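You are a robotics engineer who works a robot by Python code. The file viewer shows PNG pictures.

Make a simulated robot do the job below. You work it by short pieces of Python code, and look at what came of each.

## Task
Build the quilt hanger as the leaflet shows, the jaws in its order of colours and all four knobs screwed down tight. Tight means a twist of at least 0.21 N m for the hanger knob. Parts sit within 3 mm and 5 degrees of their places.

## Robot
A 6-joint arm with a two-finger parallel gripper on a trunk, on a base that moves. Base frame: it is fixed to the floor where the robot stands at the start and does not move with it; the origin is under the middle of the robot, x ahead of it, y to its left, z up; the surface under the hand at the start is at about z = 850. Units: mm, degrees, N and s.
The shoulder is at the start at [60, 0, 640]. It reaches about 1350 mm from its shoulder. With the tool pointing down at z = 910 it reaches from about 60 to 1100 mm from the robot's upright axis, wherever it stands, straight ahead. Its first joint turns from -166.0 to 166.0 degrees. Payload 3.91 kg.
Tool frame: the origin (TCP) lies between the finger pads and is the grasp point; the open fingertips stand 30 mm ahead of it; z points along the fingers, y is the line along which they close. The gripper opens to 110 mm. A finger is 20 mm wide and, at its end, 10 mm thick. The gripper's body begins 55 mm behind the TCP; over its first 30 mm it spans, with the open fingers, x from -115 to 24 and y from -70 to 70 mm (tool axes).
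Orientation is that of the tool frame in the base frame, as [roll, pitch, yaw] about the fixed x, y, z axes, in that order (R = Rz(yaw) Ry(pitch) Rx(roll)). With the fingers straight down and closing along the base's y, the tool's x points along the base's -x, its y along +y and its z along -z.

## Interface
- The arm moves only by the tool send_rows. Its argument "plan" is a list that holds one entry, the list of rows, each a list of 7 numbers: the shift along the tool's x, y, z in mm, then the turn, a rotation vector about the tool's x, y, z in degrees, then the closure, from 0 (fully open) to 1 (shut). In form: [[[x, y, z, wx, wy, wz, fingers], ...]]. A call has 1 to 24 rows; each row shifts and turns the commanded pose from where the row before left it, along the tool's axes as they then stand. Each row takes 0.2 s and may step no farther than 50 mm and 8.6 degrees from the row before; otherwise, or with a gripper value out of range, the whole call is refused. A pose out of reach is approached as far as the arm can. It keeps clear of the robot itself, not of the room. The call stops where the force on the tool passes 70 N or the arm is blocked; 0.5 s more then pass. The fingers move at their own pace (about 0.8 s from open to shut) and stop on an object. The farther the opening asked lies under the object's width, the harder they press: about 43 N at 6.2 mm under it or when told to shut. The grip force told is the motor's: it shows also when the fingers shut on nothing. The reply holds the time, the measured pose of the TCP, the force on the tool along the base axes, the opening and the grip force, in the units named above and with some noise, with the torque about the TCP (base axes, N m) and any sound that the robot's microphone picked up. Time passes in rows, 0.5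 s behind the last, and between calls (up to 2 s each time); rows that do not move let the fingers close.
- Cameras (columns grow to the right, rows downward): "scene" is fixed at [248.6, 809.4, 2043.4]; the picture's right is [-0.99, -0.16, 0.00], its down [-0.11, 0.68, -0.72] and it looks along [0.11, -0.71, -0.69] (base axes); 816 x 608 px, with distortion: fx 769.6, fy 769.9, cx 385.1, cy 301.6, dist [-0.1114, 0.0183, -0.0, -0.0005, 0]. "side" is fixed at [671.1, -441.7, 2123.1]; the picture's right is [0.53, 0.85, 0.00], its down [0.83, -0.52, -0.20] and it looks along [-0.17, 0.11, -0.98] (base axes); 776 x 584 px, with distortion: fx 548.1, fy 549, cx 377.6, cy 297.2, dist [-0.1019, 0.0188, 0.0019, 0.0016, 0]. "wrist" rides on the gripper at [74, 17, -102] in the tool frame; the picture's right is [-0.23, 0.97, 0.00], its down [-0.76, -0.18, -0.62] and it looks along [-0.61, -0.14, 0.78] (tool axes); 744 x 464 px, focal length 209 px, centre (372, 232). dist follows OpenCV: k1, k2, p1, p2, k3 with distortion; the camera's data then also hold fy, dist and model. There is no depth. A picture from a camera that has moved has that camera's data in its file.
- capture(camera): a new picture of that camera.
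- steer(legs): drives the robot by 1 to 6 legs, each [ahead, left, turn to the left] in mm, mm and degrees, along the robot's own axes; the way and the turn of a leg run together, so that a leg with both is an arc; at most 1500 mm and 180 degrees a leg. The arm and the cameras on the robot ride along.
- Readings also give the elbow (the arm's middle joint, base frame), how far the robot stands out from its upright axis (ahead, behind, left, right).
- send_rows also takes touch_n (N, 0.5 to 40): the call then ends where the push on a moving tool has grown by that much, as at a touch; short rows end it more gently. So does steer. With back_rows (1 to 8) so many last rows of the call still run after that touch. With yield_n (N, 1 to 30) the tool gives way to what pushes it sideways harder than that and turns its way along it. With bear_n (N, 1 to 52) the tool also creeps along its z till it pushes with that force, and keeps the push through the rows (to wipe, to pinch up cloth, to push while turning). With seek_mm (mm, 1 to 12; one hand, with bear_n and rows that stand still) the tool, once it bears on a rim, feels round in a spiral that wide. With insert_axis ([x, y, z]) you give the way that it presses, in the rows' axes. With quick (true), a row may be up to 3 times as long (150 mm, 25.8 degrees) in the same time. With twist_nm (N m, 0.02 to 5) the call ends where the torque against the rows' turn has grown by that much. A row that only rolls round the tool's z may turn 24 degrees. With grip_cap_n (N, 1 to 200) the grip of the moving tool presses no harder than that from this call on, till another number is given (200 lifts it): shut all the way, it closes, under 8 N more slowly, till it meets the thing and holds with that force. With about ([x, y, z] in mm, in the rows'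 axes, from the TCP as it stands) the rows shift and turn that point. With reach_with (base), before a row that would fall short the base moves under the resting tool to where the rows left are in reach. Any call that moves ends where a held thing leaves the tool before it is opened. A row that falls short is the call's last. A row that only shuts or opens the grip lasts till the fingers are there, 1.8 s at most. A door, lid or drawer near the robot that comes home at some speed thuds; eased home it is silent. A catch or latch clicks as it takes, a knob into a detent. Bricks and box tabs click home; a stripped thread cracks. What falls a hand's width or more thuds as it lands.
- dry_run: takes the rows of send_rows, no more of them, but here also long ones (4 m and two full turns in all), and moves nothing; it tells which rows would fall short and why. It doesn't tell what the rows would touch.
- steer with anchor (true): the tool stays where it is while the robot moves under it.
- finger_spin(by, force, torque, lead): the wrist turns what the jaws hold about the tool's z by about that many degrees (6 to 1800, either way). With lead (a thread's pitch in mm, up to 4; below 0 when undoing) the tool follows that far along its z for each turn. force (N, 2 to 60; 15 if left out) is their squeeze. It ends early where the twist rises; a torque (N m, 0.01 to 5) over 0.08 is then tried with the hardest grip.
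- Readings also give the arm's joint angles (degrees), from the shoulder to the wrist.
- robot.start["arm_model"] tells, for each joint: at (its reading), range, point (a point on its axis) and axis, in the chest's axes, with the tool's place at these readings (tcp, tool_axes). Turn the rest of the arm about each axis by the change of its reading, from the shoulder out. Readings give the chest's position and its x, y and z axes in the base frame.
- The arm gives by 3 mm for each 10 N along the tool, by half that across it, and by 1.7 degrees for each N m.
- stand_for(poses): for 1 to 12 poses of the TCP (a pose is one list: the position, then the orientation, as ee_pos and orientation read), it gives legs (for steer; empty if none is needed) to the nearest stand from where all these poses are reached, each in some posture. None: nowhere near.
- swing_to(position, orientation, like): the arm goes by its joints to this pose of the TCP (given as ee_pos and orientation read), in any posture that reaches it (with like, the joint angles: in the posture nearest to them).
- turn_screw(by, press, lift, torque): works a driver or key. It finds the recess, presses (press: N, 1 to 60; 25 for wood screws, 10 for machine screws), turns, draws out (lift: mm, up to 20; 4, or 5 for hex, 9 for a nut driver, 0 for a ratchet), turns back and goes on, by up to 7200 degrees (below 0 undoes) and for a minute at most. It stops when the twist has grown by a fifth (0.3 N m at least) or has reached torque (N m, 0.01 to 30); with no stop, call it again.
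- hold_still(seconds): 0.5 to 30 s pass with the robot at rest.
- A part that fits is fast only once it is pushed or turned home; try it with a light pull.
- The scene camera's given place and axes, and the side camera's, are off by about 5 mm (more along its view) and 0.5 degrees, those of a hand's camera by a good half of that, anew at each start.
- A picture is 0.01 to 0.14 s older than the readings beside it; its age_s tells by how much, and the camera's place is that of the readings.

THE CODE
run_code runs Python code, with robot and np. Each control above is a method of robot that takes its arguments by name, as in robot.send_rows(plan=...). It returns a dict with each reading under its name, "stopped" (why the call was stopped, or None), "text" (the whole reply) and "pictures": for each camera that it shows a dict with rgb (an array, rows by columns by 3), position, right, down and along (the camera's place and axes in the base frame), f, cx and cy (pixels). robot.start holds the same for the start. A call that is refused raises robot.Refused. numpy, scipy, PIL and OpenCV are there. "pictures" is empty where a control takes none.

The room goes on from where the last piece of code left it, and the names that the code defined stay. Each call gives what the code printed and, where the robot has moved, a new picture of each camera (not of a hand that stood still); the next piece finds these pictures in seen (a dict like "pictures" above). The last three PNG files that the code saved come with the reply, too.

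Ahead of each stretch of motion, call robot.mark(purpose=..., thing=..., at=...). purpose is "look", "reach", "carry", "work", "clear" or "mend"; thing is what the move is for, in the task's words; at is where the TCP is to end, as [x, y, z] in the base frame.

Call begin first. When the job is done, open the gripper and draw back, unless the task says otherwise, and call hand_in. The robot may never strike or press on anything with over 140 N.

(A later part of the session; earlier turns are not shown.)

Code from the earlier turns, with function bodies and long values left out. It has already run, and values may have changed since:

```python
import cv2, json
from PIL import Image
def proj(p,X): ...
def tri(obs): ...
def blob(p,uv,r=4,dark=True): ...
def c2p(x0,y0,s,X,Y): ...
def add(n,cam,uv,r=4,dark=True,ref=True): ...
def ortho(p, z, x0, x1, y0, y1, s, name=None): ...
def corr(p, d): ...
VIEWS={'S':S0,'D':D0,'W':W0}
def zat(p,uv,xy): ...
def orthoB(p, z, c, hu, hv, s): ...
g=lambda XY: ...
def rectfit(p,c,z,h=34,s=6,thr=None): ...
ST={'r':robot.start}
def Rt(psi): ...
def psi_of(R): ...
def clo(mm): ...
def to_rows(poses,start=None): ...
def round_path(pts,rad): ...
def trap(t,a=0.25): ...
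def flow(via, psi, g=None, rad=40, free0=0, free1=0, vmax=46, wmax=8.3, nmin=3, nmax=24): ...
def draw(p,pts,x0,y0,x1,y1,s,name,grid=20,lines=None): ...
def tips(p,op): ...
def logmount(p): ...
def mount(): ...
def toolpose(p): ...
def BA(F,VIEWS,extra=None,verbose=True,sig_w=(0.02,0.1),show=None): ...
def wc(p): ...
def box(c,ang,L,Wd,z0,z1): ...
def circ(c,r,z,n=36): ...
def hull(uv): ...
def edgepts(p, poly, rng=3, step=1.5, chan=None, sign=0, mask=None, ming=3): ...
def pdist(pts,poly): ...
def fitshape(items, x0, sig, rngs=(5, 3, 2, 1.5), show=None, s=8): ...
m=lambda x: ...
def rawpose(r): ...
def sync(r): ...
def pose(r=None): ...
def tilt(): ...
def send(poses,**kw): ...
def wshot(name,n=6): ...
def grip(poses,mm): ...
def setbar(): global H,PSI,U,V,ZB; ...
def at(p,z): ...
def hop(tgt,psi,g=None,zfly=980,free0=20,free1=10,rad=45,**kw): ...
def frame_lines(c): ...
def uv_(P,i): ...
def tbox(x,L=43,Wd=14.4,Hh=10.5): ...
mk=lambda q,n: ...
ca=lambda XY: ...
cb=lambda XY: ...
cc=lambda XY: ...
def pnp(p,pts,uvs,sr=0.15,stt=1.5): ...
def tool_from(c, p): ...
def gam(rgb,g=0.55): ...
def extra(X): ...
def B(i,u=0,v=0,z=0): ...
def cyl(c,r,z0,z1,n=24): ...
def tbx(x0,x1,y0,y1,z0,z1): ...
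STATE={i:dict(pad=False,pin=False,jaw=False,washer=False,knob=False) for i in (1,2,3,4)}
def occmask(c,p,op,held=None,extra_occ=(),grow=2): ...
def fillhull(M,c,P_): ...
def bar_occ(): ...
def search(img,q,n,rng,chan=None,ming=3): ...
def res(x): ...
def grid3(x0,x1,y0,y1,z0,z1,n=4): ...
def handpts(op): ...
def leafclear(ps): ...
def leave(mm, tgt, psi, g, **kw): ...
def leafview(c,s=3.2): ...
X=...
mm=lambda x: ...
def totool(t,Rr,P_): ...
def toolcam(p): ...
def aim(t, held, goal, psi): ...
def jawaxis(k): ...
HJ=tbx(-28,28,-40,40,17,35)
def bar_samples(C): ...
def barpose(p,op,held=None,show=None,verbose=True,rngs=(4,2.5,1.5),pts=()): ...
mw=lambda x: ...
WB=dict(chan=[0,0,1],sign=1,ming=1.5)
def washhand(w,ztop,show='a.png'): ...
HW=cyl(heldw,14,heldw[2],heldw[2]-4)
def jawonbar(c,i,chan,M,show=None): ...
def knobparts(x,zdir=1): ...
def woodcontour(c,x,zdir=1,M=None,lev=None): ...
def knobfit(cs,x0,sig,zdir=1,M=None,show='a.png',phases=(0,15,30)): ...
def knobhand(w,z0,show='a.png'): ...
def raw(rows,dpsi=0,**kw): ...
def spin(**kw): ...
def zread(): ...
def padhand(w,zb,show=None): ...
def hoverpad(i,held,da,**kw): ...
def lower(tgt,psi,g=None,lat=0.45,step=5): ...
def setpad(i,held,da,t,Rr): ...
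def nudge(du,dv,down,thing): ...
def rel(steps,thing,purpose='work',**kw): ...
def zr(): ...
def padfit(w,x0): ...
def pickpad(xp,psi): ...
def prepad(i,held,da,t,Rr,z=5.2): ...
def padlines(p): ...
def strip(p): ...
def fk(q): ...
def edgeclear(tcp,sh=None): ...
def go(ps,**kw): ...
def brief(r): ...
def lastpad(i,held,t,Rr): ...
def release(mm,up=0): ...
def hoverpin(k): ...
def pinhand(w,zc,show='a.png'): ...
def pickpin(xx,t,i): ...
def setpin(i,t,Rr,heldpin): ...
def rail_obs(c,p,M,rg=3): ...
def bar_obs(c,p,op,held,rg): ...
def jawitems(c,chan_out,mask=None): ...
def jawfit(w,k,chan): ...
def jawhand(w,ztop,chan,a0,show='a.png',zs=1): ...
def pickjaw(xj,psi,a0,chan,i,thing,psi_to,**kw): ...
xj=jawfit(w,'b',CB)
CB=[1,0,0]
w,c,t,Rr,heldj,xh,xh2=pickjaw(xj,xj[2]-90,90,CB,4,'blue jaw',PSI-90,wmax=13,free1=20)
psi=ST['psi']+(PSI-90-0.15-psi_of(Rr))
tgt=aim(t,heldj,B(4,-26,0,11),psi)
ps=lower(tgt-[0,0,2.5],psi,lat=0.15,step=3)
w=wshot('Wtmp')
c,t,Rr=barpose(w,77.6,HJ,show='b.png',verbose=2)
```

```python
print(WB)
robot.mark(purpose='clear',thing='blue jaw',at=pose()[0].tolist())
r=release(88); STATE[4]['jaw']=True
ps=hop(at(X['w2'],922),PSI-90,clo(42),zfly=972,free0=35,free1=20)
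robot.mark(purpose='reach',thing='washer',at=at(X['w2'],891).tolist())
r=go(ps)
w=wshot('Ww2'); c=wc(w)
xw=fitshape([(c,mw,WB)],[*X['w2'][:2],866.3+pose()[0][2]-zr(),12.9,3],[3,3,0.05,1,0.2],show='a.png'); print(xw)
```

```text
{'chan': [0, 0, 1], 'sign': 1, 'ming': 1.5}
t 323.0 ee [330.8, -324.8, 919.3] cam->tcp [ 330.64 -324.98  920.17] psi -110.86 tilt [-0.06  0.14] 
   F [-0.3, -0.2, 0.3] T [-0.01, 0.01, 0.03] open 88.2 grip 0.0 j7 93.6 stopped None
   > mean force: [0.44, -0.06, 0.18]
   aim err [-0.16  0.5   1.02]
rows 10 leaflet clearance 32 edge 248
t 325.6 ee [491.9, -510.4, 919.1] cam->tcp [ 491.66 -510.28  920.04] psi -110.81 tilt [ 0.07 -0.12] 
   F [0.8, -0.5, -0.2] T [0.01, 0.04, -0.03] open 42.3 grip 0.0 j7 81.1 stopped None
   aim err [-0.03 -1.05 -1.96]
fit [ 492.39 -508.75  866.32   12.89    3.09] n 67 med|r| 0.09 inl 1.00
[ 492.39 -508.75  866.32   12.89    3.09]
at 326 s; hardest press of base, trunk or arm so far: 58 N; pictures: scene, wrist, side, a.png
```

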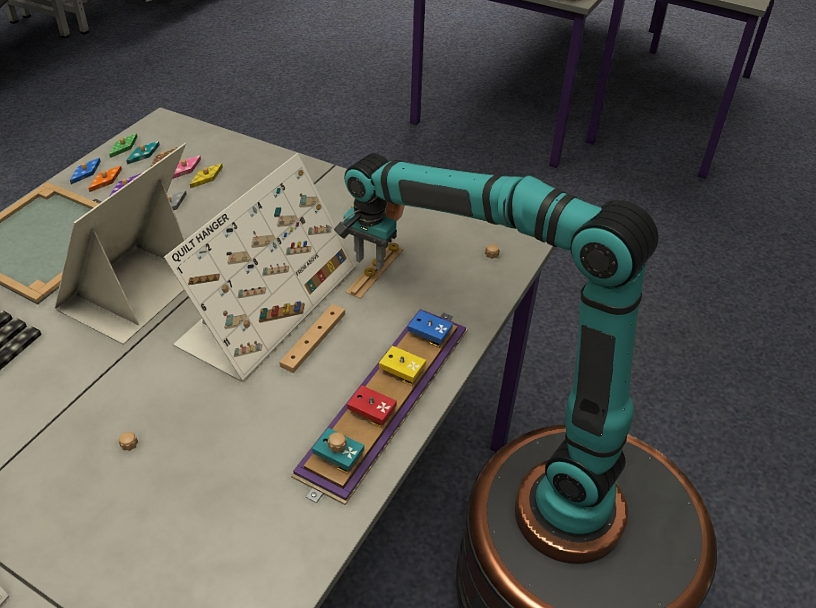

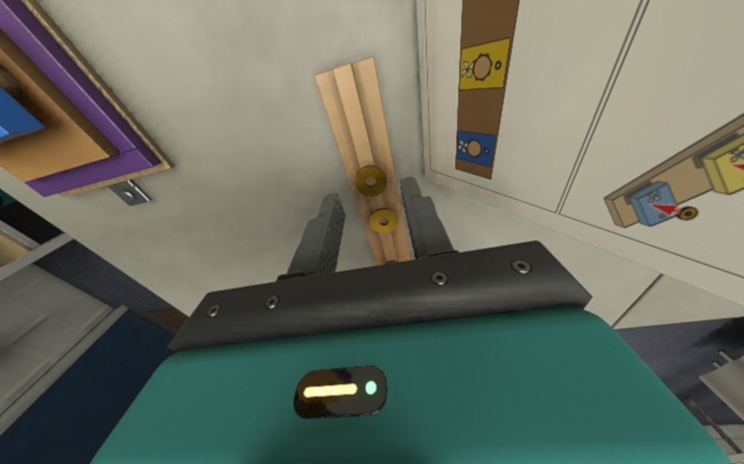

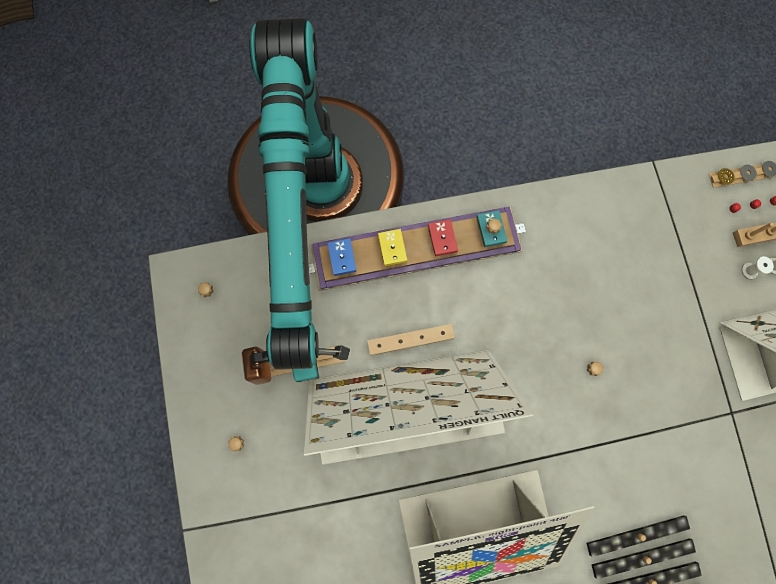

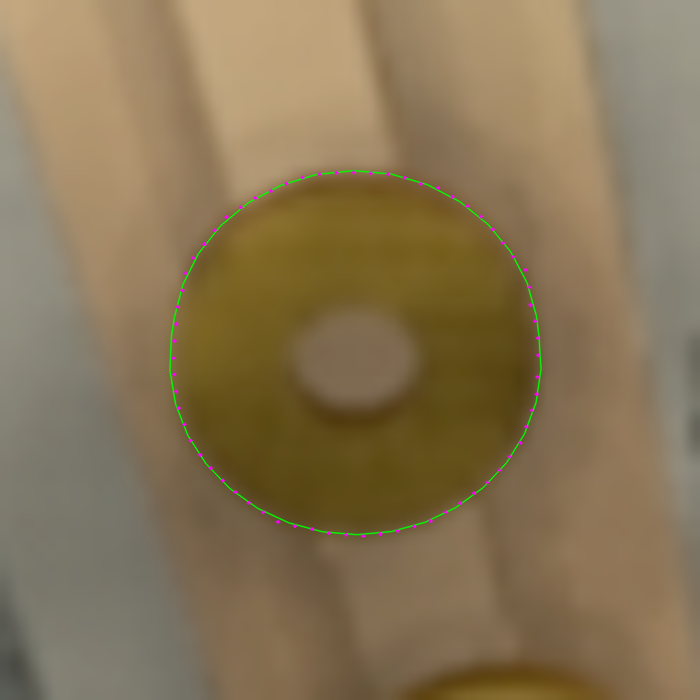

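```python
def pickwasher(xw,i,psi=None):
    tgt=at(xw[:2],pose()[0][2]+891-zr())
    ps=lower(tgt,PSI-90,clo(36),step=8)
    robot.mark(purpose='reach',thing='washer',at=tgt.tolist())
    r=go(grip(ps+[ps[-1]],22)); assert 23.5<r['opening']<27 and r['stopped'] is None
    w=wshot('Wwh%d'%i); zt=0.5*(zr()+891)-866.3; print('zt',zt)
    xh=washhand(w,zt); heldw=np.array([xh[0],xh[1],zt+3.5])
    return heldw
heldw=pickwasher(xw,2); print(heldw)
psi=PSI-90
tgt=B(2,-26,-10,56)-Rt(psi)@heldw
ps=hop(tgt,psi,zfly=975,free0=20,free1=5,rad=40)
robot.mark(purpose='carry',thing='washer',at=(B(2,-26,0,29)-Rt(psi)@heldw).tolist())
r=go(ps)
w=wshot('Wws2')
c,t,Rr=barpose(w,25,HW,show='b.png',verbose=2); print(uv_(t+Rr@heldw,2))
Image.fromarray(cv2.resize(w['rgb'][110:260,290:460],None,fx=6,fy=6,interpolation=cv2.INTER_CUBIC)).save('c.png')
```

```text
rows 6 leaflet clearance 19 edge 245
t 327.3 ee [493.4, -508.7, 890.8] cam->tcp [ 494.32 -508.38  890.15] psi -110.20 tilt [0.26 0.04] 
   F [-0.1, -0.4, 0.9] T [0.06, 0.01, -0.02] open 24.8 grip 20.1 j7 80.8 stopped None
   > mean force: [0.02, -0.07, -0.09]
   aim err [ 1.93  0.37 -0.87]
zt 24.66178354861222
fit [-1.11  0.02 24.66 12.95] n 49 med|r| 0.10 inl 0.94
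[-1.11  0.02 28.16]
rows 14 leaflet clearance 20 edge 245
t 330.6 ee [411.5, -109.1, 958.5] cam->tcp [ 412.69 -109.59  960.39] psi -110.84 tilt [-0.12  0.22] 
   F [-0.4, -0.2, -0.7] T [0.02, 0.04, -0.01] open 24.8 grip 19.9 j7 123.3 stopped None
   aim err [0.31 0.   1.11]
barpose tcp [ 411.31 -108.77  960.94] vs reading [-1.38  0.82  0.55] psi -110.84 tilt [-0.12  0.23] n 30 med 0.13
     near:0.2 far:0.1 []
[-27.4  -9.7  57.7]
at 331 s; hardest press of base, trunk or arm so far: 58 N; pictures: scene, wrist, side, a.png, b.png, c.png
```

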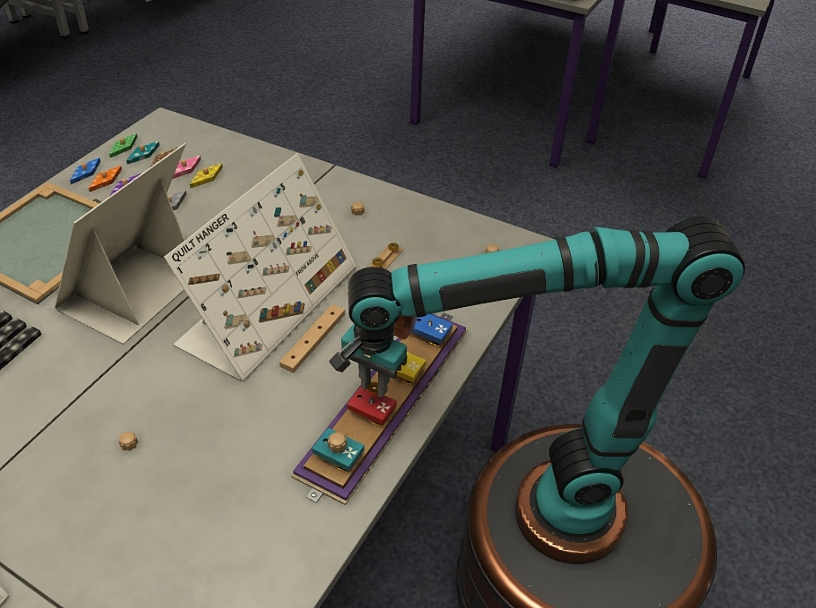

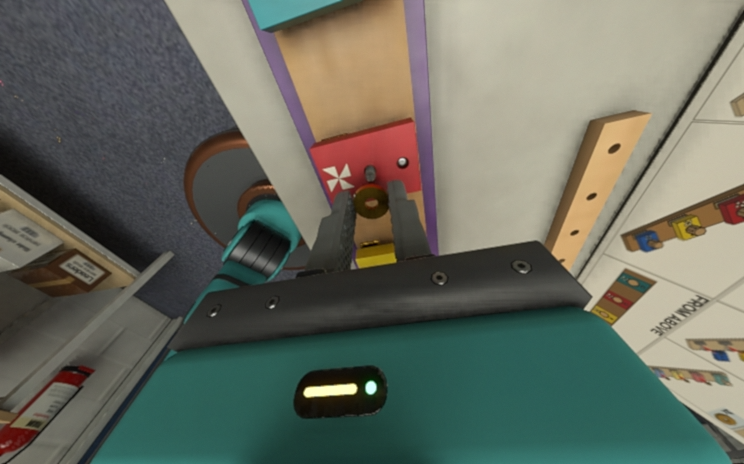

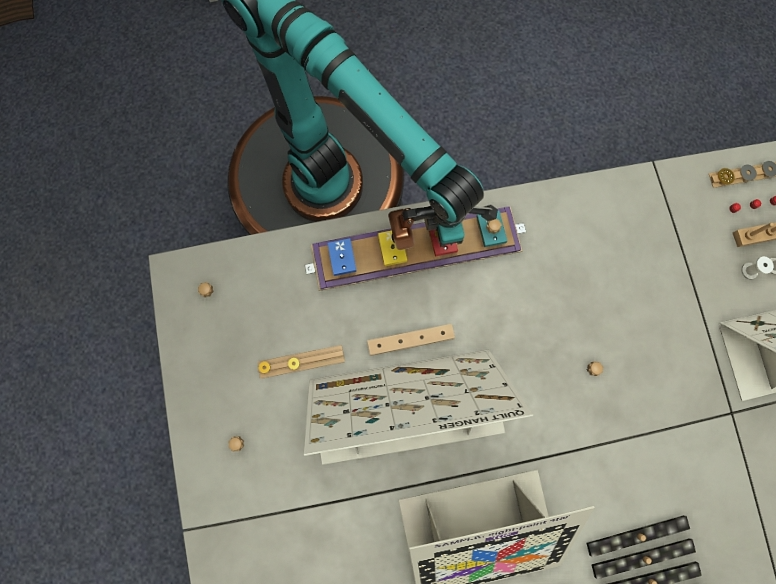

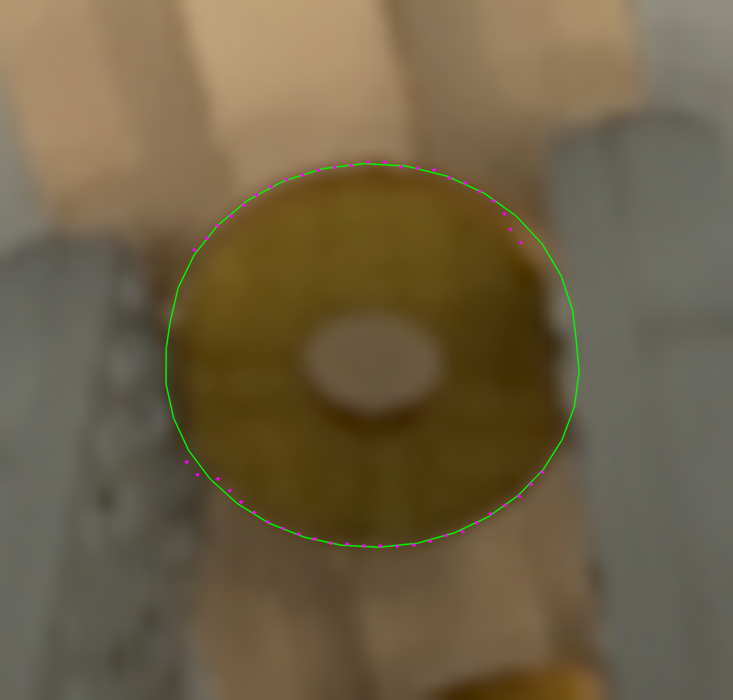

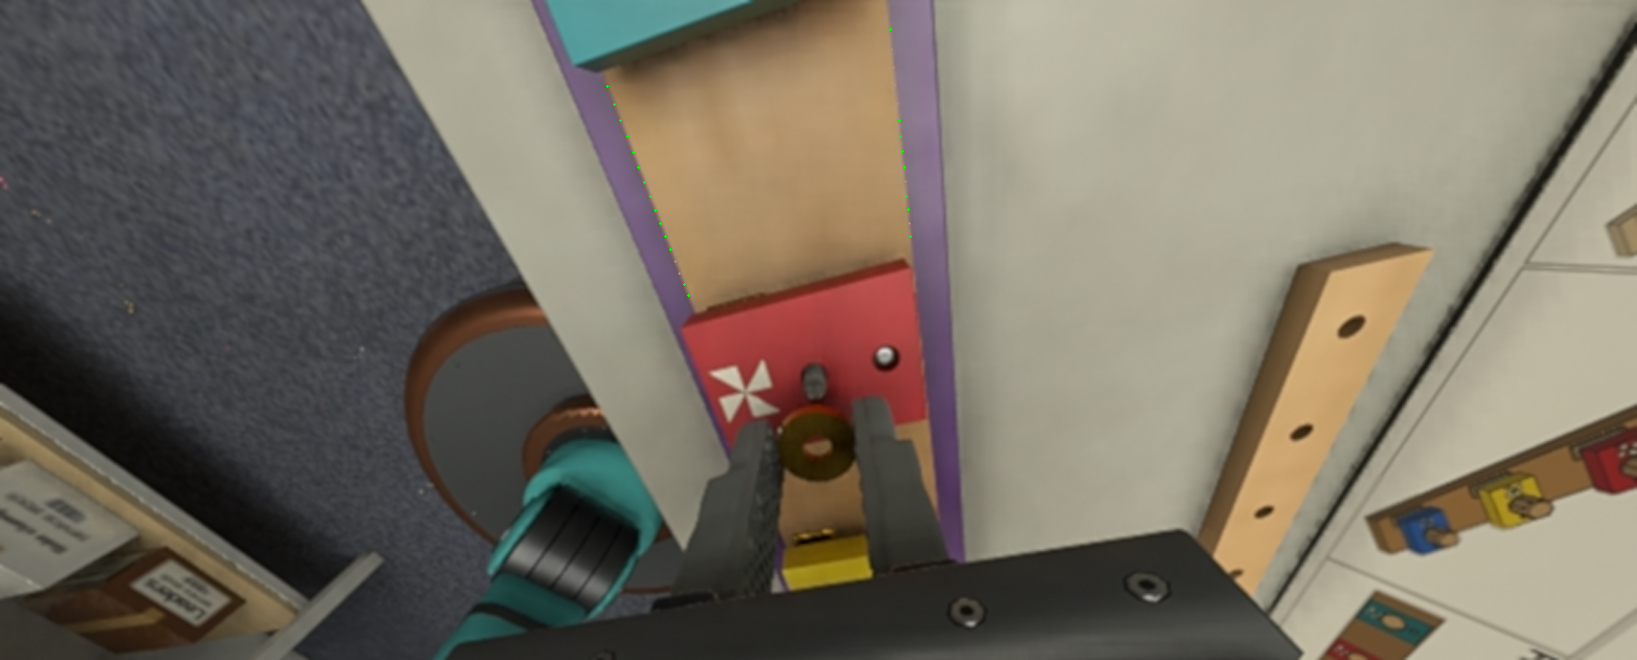

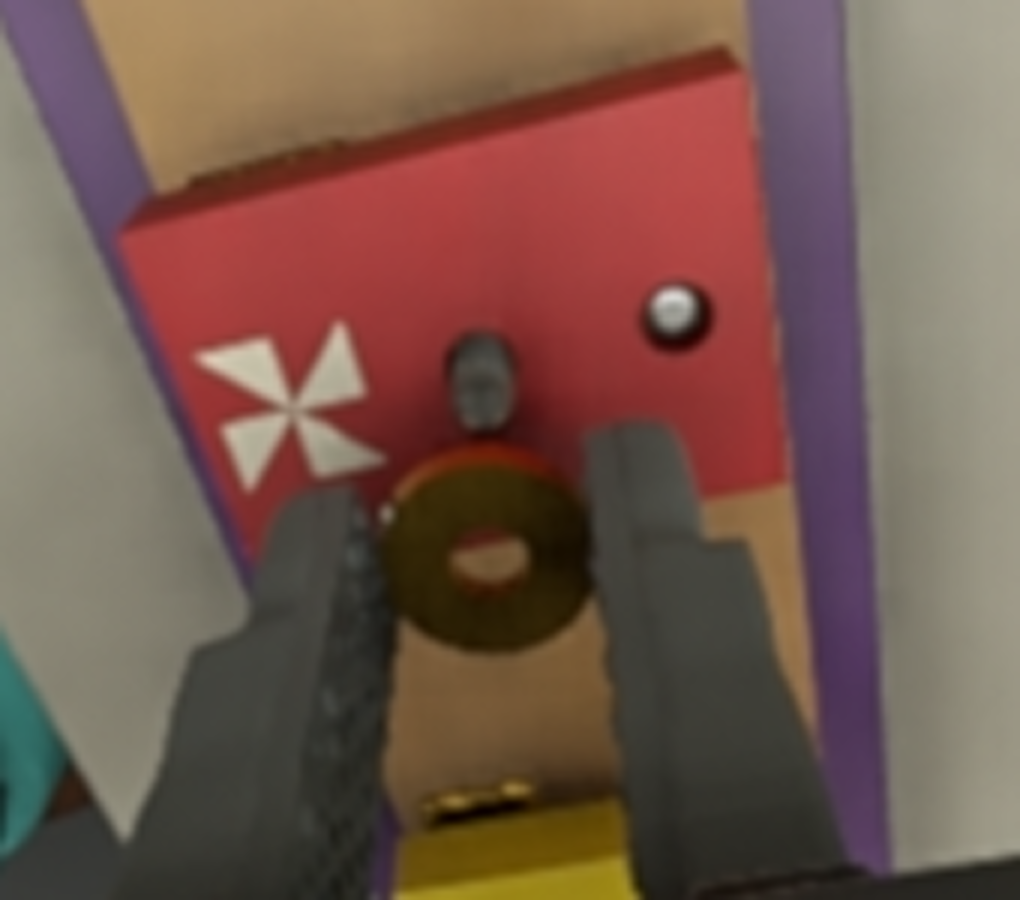

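```python
def wtile(w,heldw):
    tc=toolcam(w); x0,y0,x1,y1=345,160,400,225; sc=12
    sub=(255*(w['rgb'][y0:y1,x0:x1]/255.)**0.6).astype(np.uint8)
    im=cv2.resize(sub,None,fx=sc,fy=sc,interpolation=cv2.INTER_CUBIC)
    T=lambda uv:(((np.atleast_2d(uv)-[x0,y0]+0.5)*sc-0.5)*16).round().astype(np.int32)
    for R_,z in [(12.95,heldw[2]-3.5),(4.3,heldw[2]-3.5),(4.3,heldw[2])]:
        cv2.polylines(im,[T(proj(tc,circ(heldw[:2],R_,z)))],True,(0,255,0),1,cv2.LINE_AA,4)
    return im
Image.fromarray(np.hstack([wtile(VIEWS['Wwh2'],heldw),wtile(VIEWS['Wws2'],heldw)])).save('a.png')
def studfit(c,i,chan,show='b.png'):
    m=lambda x:np.vstack([circ(B(i,-26+x[0],x[1])[:2],x[2],ZB+x[3]),circ(B(i,-26+x[0],x[1])[:2],x[4],ZB+28.5)])
    return fitshape([(c,m,dict(chan=chan,sign=1,ming=1.5))],[0,0,3.8,38.3,4.5],[2,2,0.3,0.1,0.3],rngs=(3,2,1.5),show=show)
xs=studfit(c,2,[1,-1,0])
```

```text
fit [-0.1   0.43  3.93 38.32  4.53] n 29 med|r| 0.21 inl 0.93
at 331 s; hardest press of base, trunk or arm so far: 58 N; pictures: a.png, b.png
```

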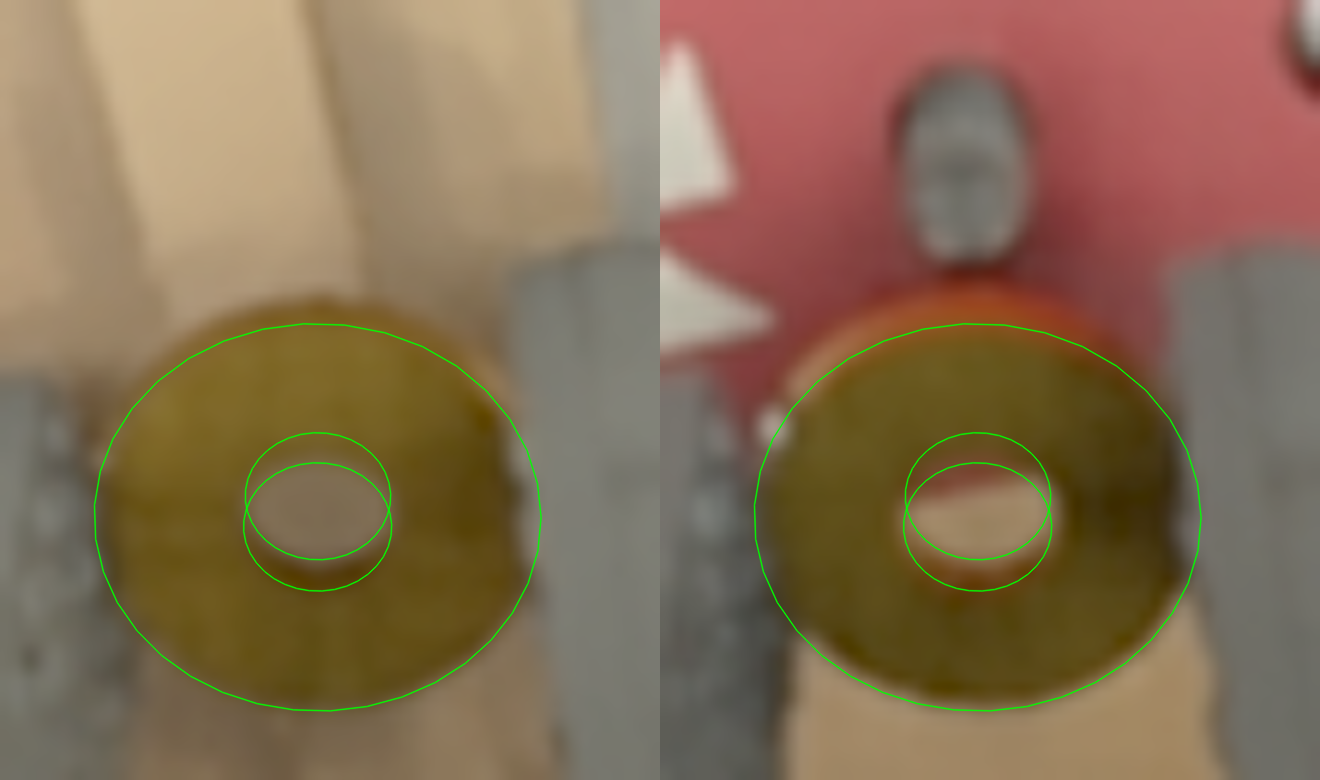

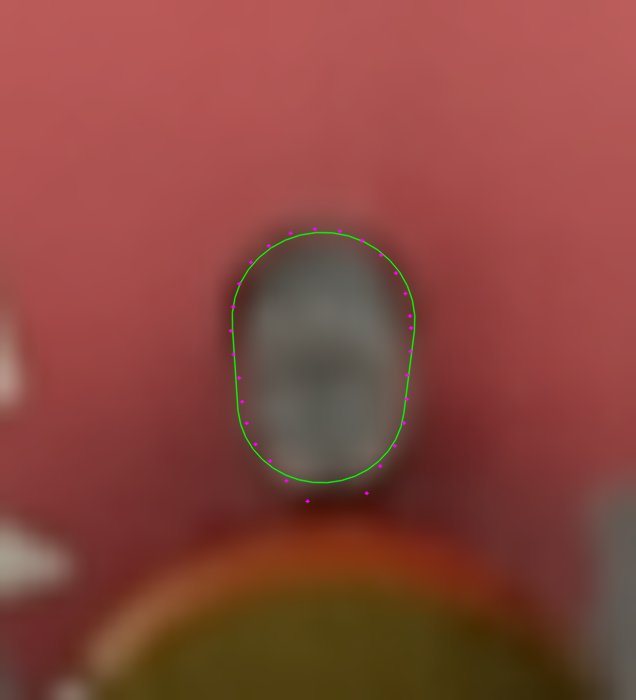

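```python
def setwasher(i,t,heldw,du,dv):
    psi=ST['psi']
    tgt=aim(t,heldw,B(i,-26+du,dv,58.8-heldw[2]),psi)
    ps=lower(tgt,psi,lat=0.5,step=2.5)
    robot.mark(purpose='carry',thing='washer',at=tgt.tolist())
    r=go(ps,touch_n=3)
    w=wshot('Wtmp'); c,t,Rr=barpose(w,25,HW,verbose=2); print(uv_(t+Rr@heldw,i))
    Image.fromarray(wtile(w,heldw)).save('a.png')
    return c,t,Rr
c,t,Rr=setwasher(2,t,heldw,-0.1,0.3)
```

```text
rows 11 leaflet clearance 232 edge 295
t 333.0 ee [417.1, -99.2, 941.3] cam->tcp [ 416.76 -100.54  941.19] psi -110.70 tilt [-0.1   0.11] 
   F [0.9, -0.5, -0.9] T [0.0, -0.04, 0.01] open 24.8 grip 20.5 j7 124.4 stopped stopped in row 10: the force on the tool changed by as much as was asked; the commanded pose now lies on the row's line, as far along as the tool got
   > stopped in row 10: the force on the tool changed by as much as was asked; the commanded pose now lies on the row's line, as far along as the tool got
   aim err [-0.54  0.2   7.81]
barpose tcp [415.25 -99.63 941.75] vs reading [-1.51  0.91  0.56] psi -110.70 tilt [-0.09  0.12] n 33 med 0.11
     near:0.1 far:0.1 []
[-26.9   0.3  38.5]
at 333 s; hardest press of base, trunk or arm so far: 58 N; pictures: scene, wrist, side, a.png
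```

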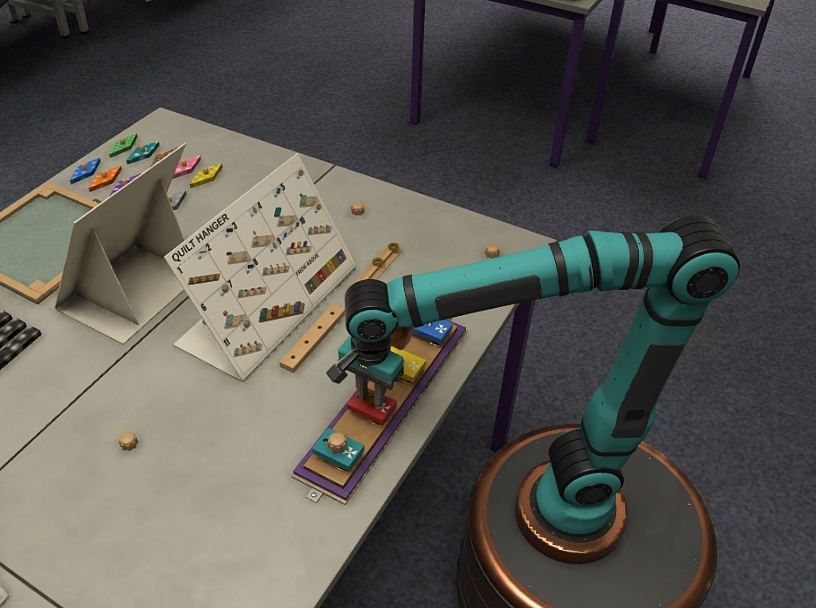

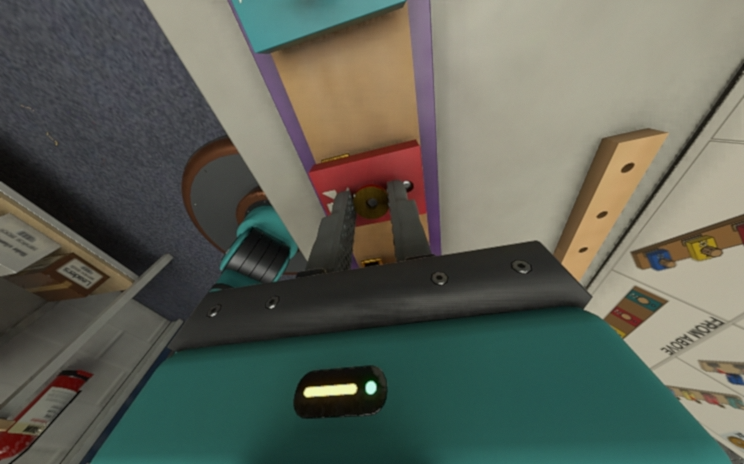

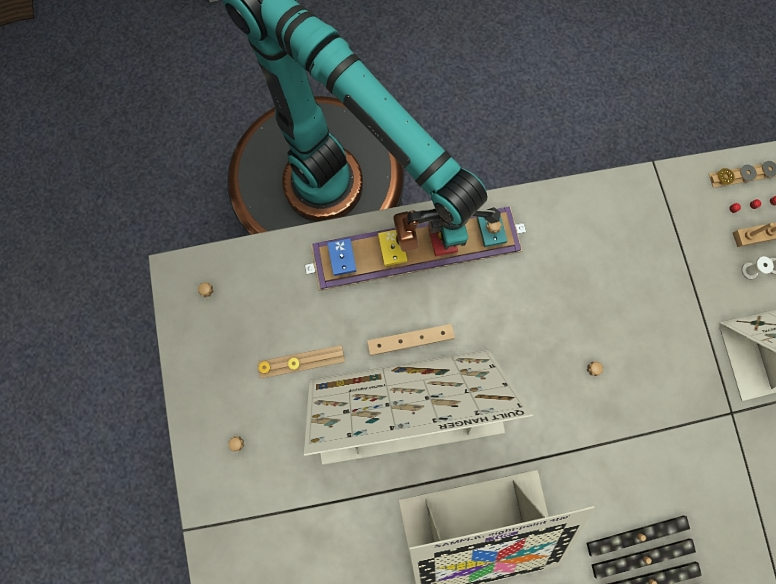

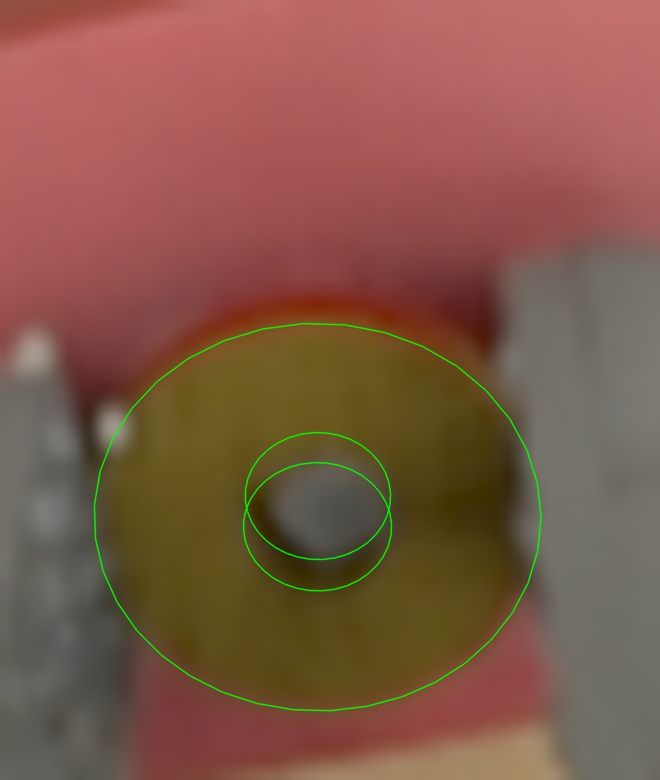

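```python
r=rel([(0.9,-0.2,0.0),(0.9,-0.2,-1.5),(0.9,-0.2,-3.5),(0.9,-0.2,-5.5),(0.9,-0.2,-7.8)],'washer',purpose='carry',touch_n=3)
w=wshot('Wtmp'); c,t,Rr=barpose(w,25,HW,verbose=2); print(uv_(t+Rr@heldw,2))
Image.fromarray(wtile(w,heldw)).save('a.png')
```

```text
t 334.4 ee [417.4, -100.2, 937.4] cam->tcp [418.09 -99.92 938.43] psi -110.93 tilt [-0.24  0.22] 
   F [0.2, 0.3, -0.4] T [0.0, 0.0, 0.0] open 24.8 grip 20.6 j7 124.4 stopped stopped in row 5: the force on the tool changed by as much as was asked; the commanded pose now lies on the row's line, as far along as the tool got
   > stopped in row 5: the force on the tool changed by as much as was asked; the commanded pose now lies on the row's line, as far along as the tool got
   aim err [0.56 1.12 5.04]
barpose tcp [ 416.03 -100.41  939.86] vs reading [-2.05 -0.49  1.44] psi -110.93 tilt [-0.23  0.23] n 33 med 0.08
     near:0.1 far:0.0 []
[-25.9  -0.3  36.6]
at 334 s; hardest press of base, trunk or arm so far: 58 N; pictures: scene, wrist, side, a.png
```

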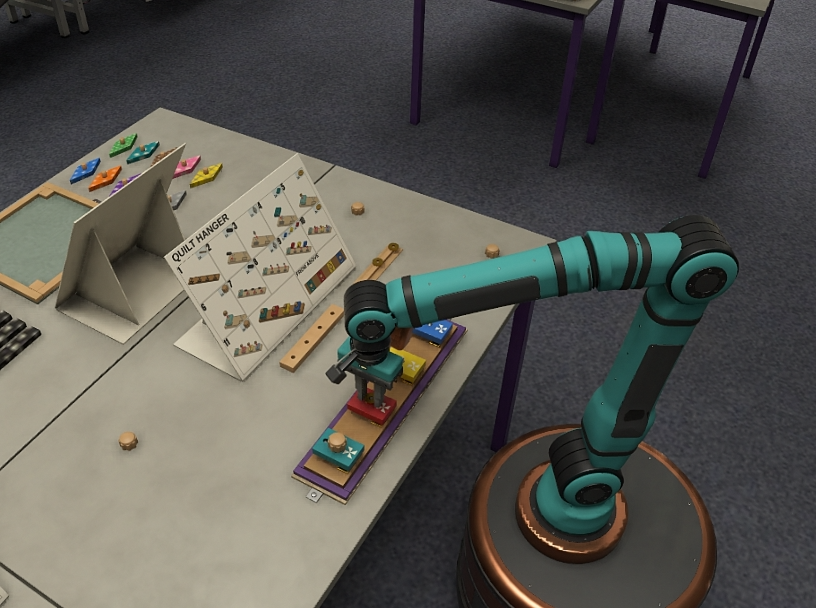

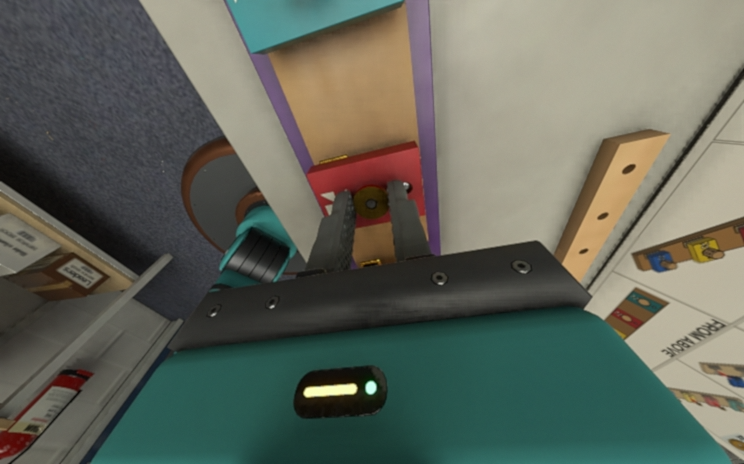

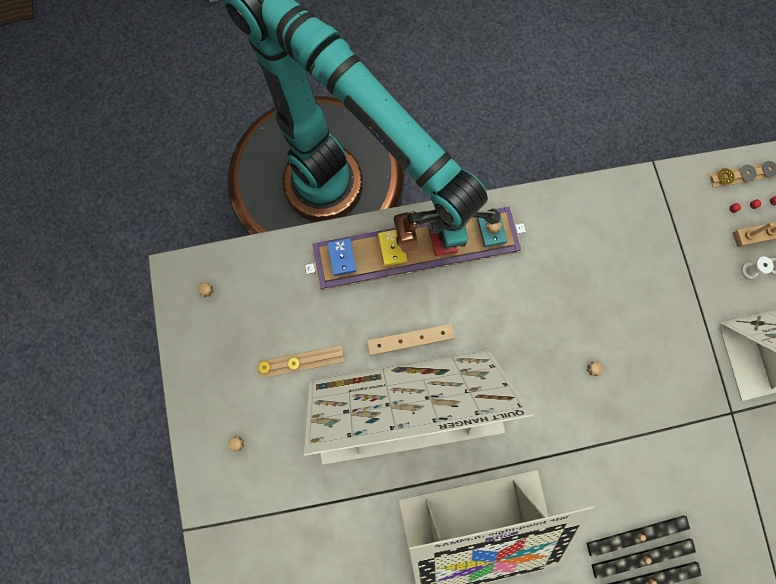

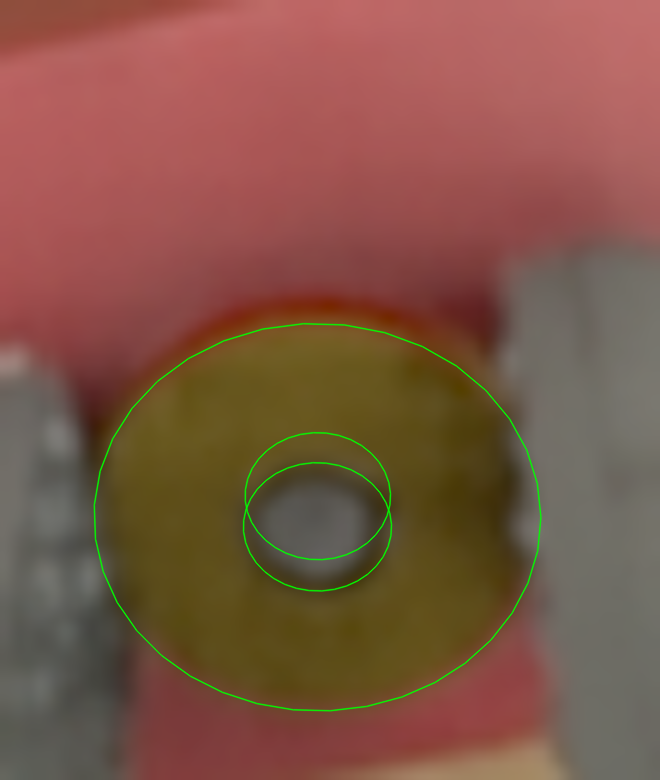

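```python
r=rel([(0,-0.5,0.0),(0,-0.5,-2),(0,-0.5,-4),(0,-0.5,-6)],'washer',purpose='carry',touch_n=5)
w=wshot('Wtmp'); c,t,Rr=barpose(w,25,HW,verbose=2); print(uv_(t+Rr@heldw,2))
Image.fromarray(wtile(w,heldw)).save('a.png')
```

```text
t 335.6 ee [417.8, -99.3, 931.4] cam->tcp [416.7  -99.85 932.73] psi -110.79 tilt [-0.09 -0.09] 
   F [0.4, -0.5, 3.3] T [0.07, 0.06, -0.02] open 25.1 grip 19.7 j7 124.4 stopped None
   aim err [-1.21  0.54  0.3 ]
barpose tcp [416.01 -99.9  933.52] vs reading [-0.7  -0.06  0.79] psi -110.79 tilt [-0.08 -0.07] n 33 med 0.08
     near:0.1 far:0.1 []
[-26.    0.3  30.2]
at 336 s; hardest press of base, trunk or arm so far: 58 N; pictures: scene, wrist, side, a.png
```

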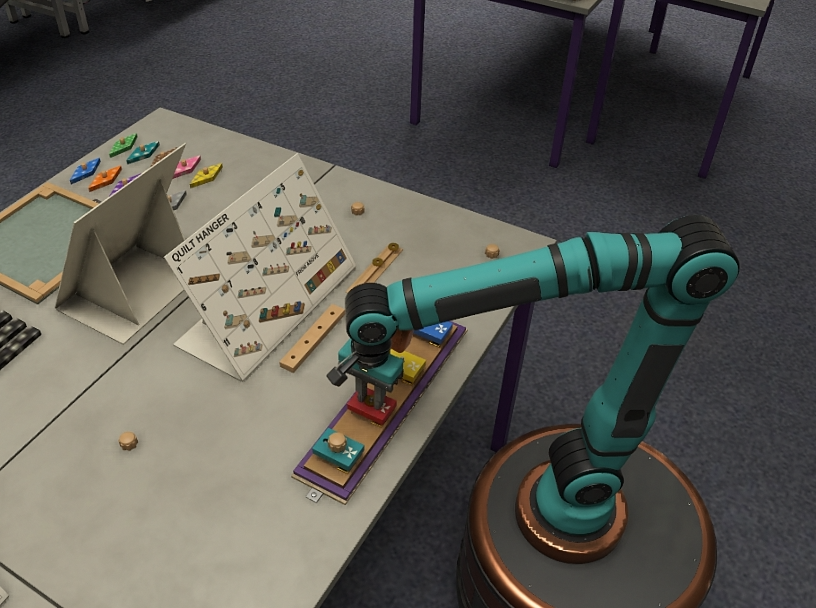

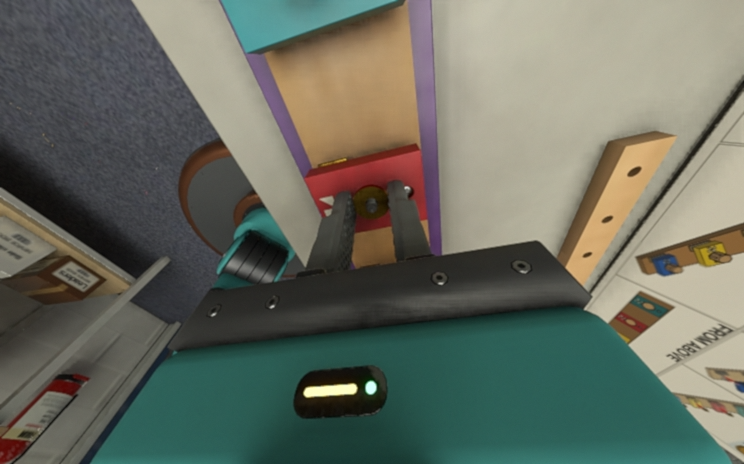

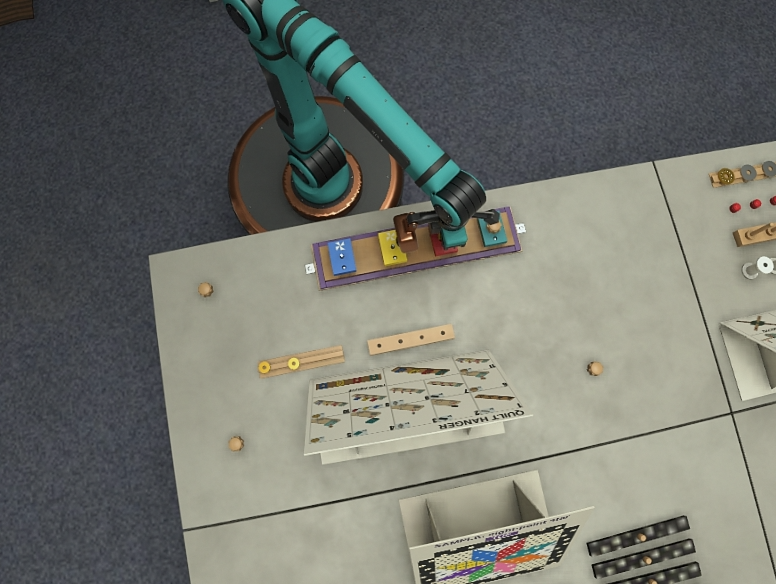

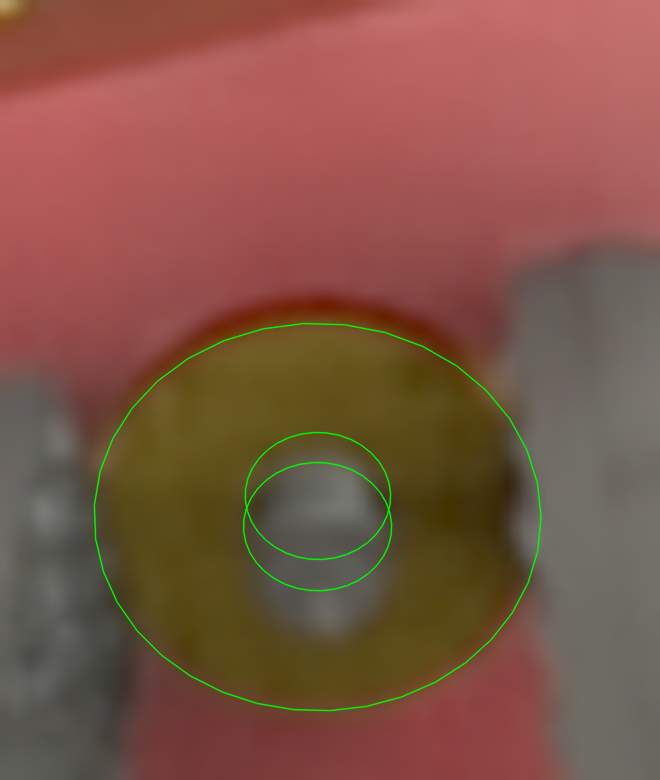

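```python
def towasher(k):
    ps=hop(at(X[k],922),PSI-90,clo(42),zfly=972,free0=25,free1=20)
    robot.mark(purpose='reach',thing='washer',at=at(X[k],891).tolist())
    r=go(ps)
    w=wshot('W'+k); c=wc(w)
    return fitshape([(c,mw,WB)],[*X[k][:2],866.3+pose()[0][2]-zr(),12.9,3],[3,3,0.05,1,0.2],show='a.png')
robot.mark(purpose='clear',thing='washer',at=pose()[0].tolist())
r=release(34); STATE[2]['washer']=True
w=wshot('Wtmp'); Image.fromarray(wtile(w,heldw)).save('b.png')
xw=towasher('w3')
```

```text
t 336.1 ee [417.8, -99.4, 931.4] cam->tcp [ 417.32 -100.25  932.42] psi -110.79 tilt [-0.09  0.02] 
   F [0.2, -0.1, 2.3] T [0.03, 0.05, 0.0] open 34.0 grip 0.1 j7 124.4 stopped None
   > mean force: [-0.27, -0.57, 2.83]
   aim err [ 0.61 -0.4  -0.31]
rows 15 leaflet clearance 32 edge 245
t 340.2 ee [479.6, -548.0, 918.4] cam->tcp [ 479.62 -549.81  918.67] psi -110.80 tilt [ 0.14 -0.1 ] 
   F [-0.2, 0.5, 0.4] T [0.0, 0.01, -0.01] open 41.2 grip 0.0 j7 77.5 stopped None
   aim err [-0.11 -1.85 -3.33]
fit [ 480.67 -548.31  865.99   12.83    3.09] n 67 med|r| 0.09 inl 1.00
at 340 s; hardest press of base, trunk or arm so far: 58 N; pictures: scene, wrist, side, b.png, a.png
```

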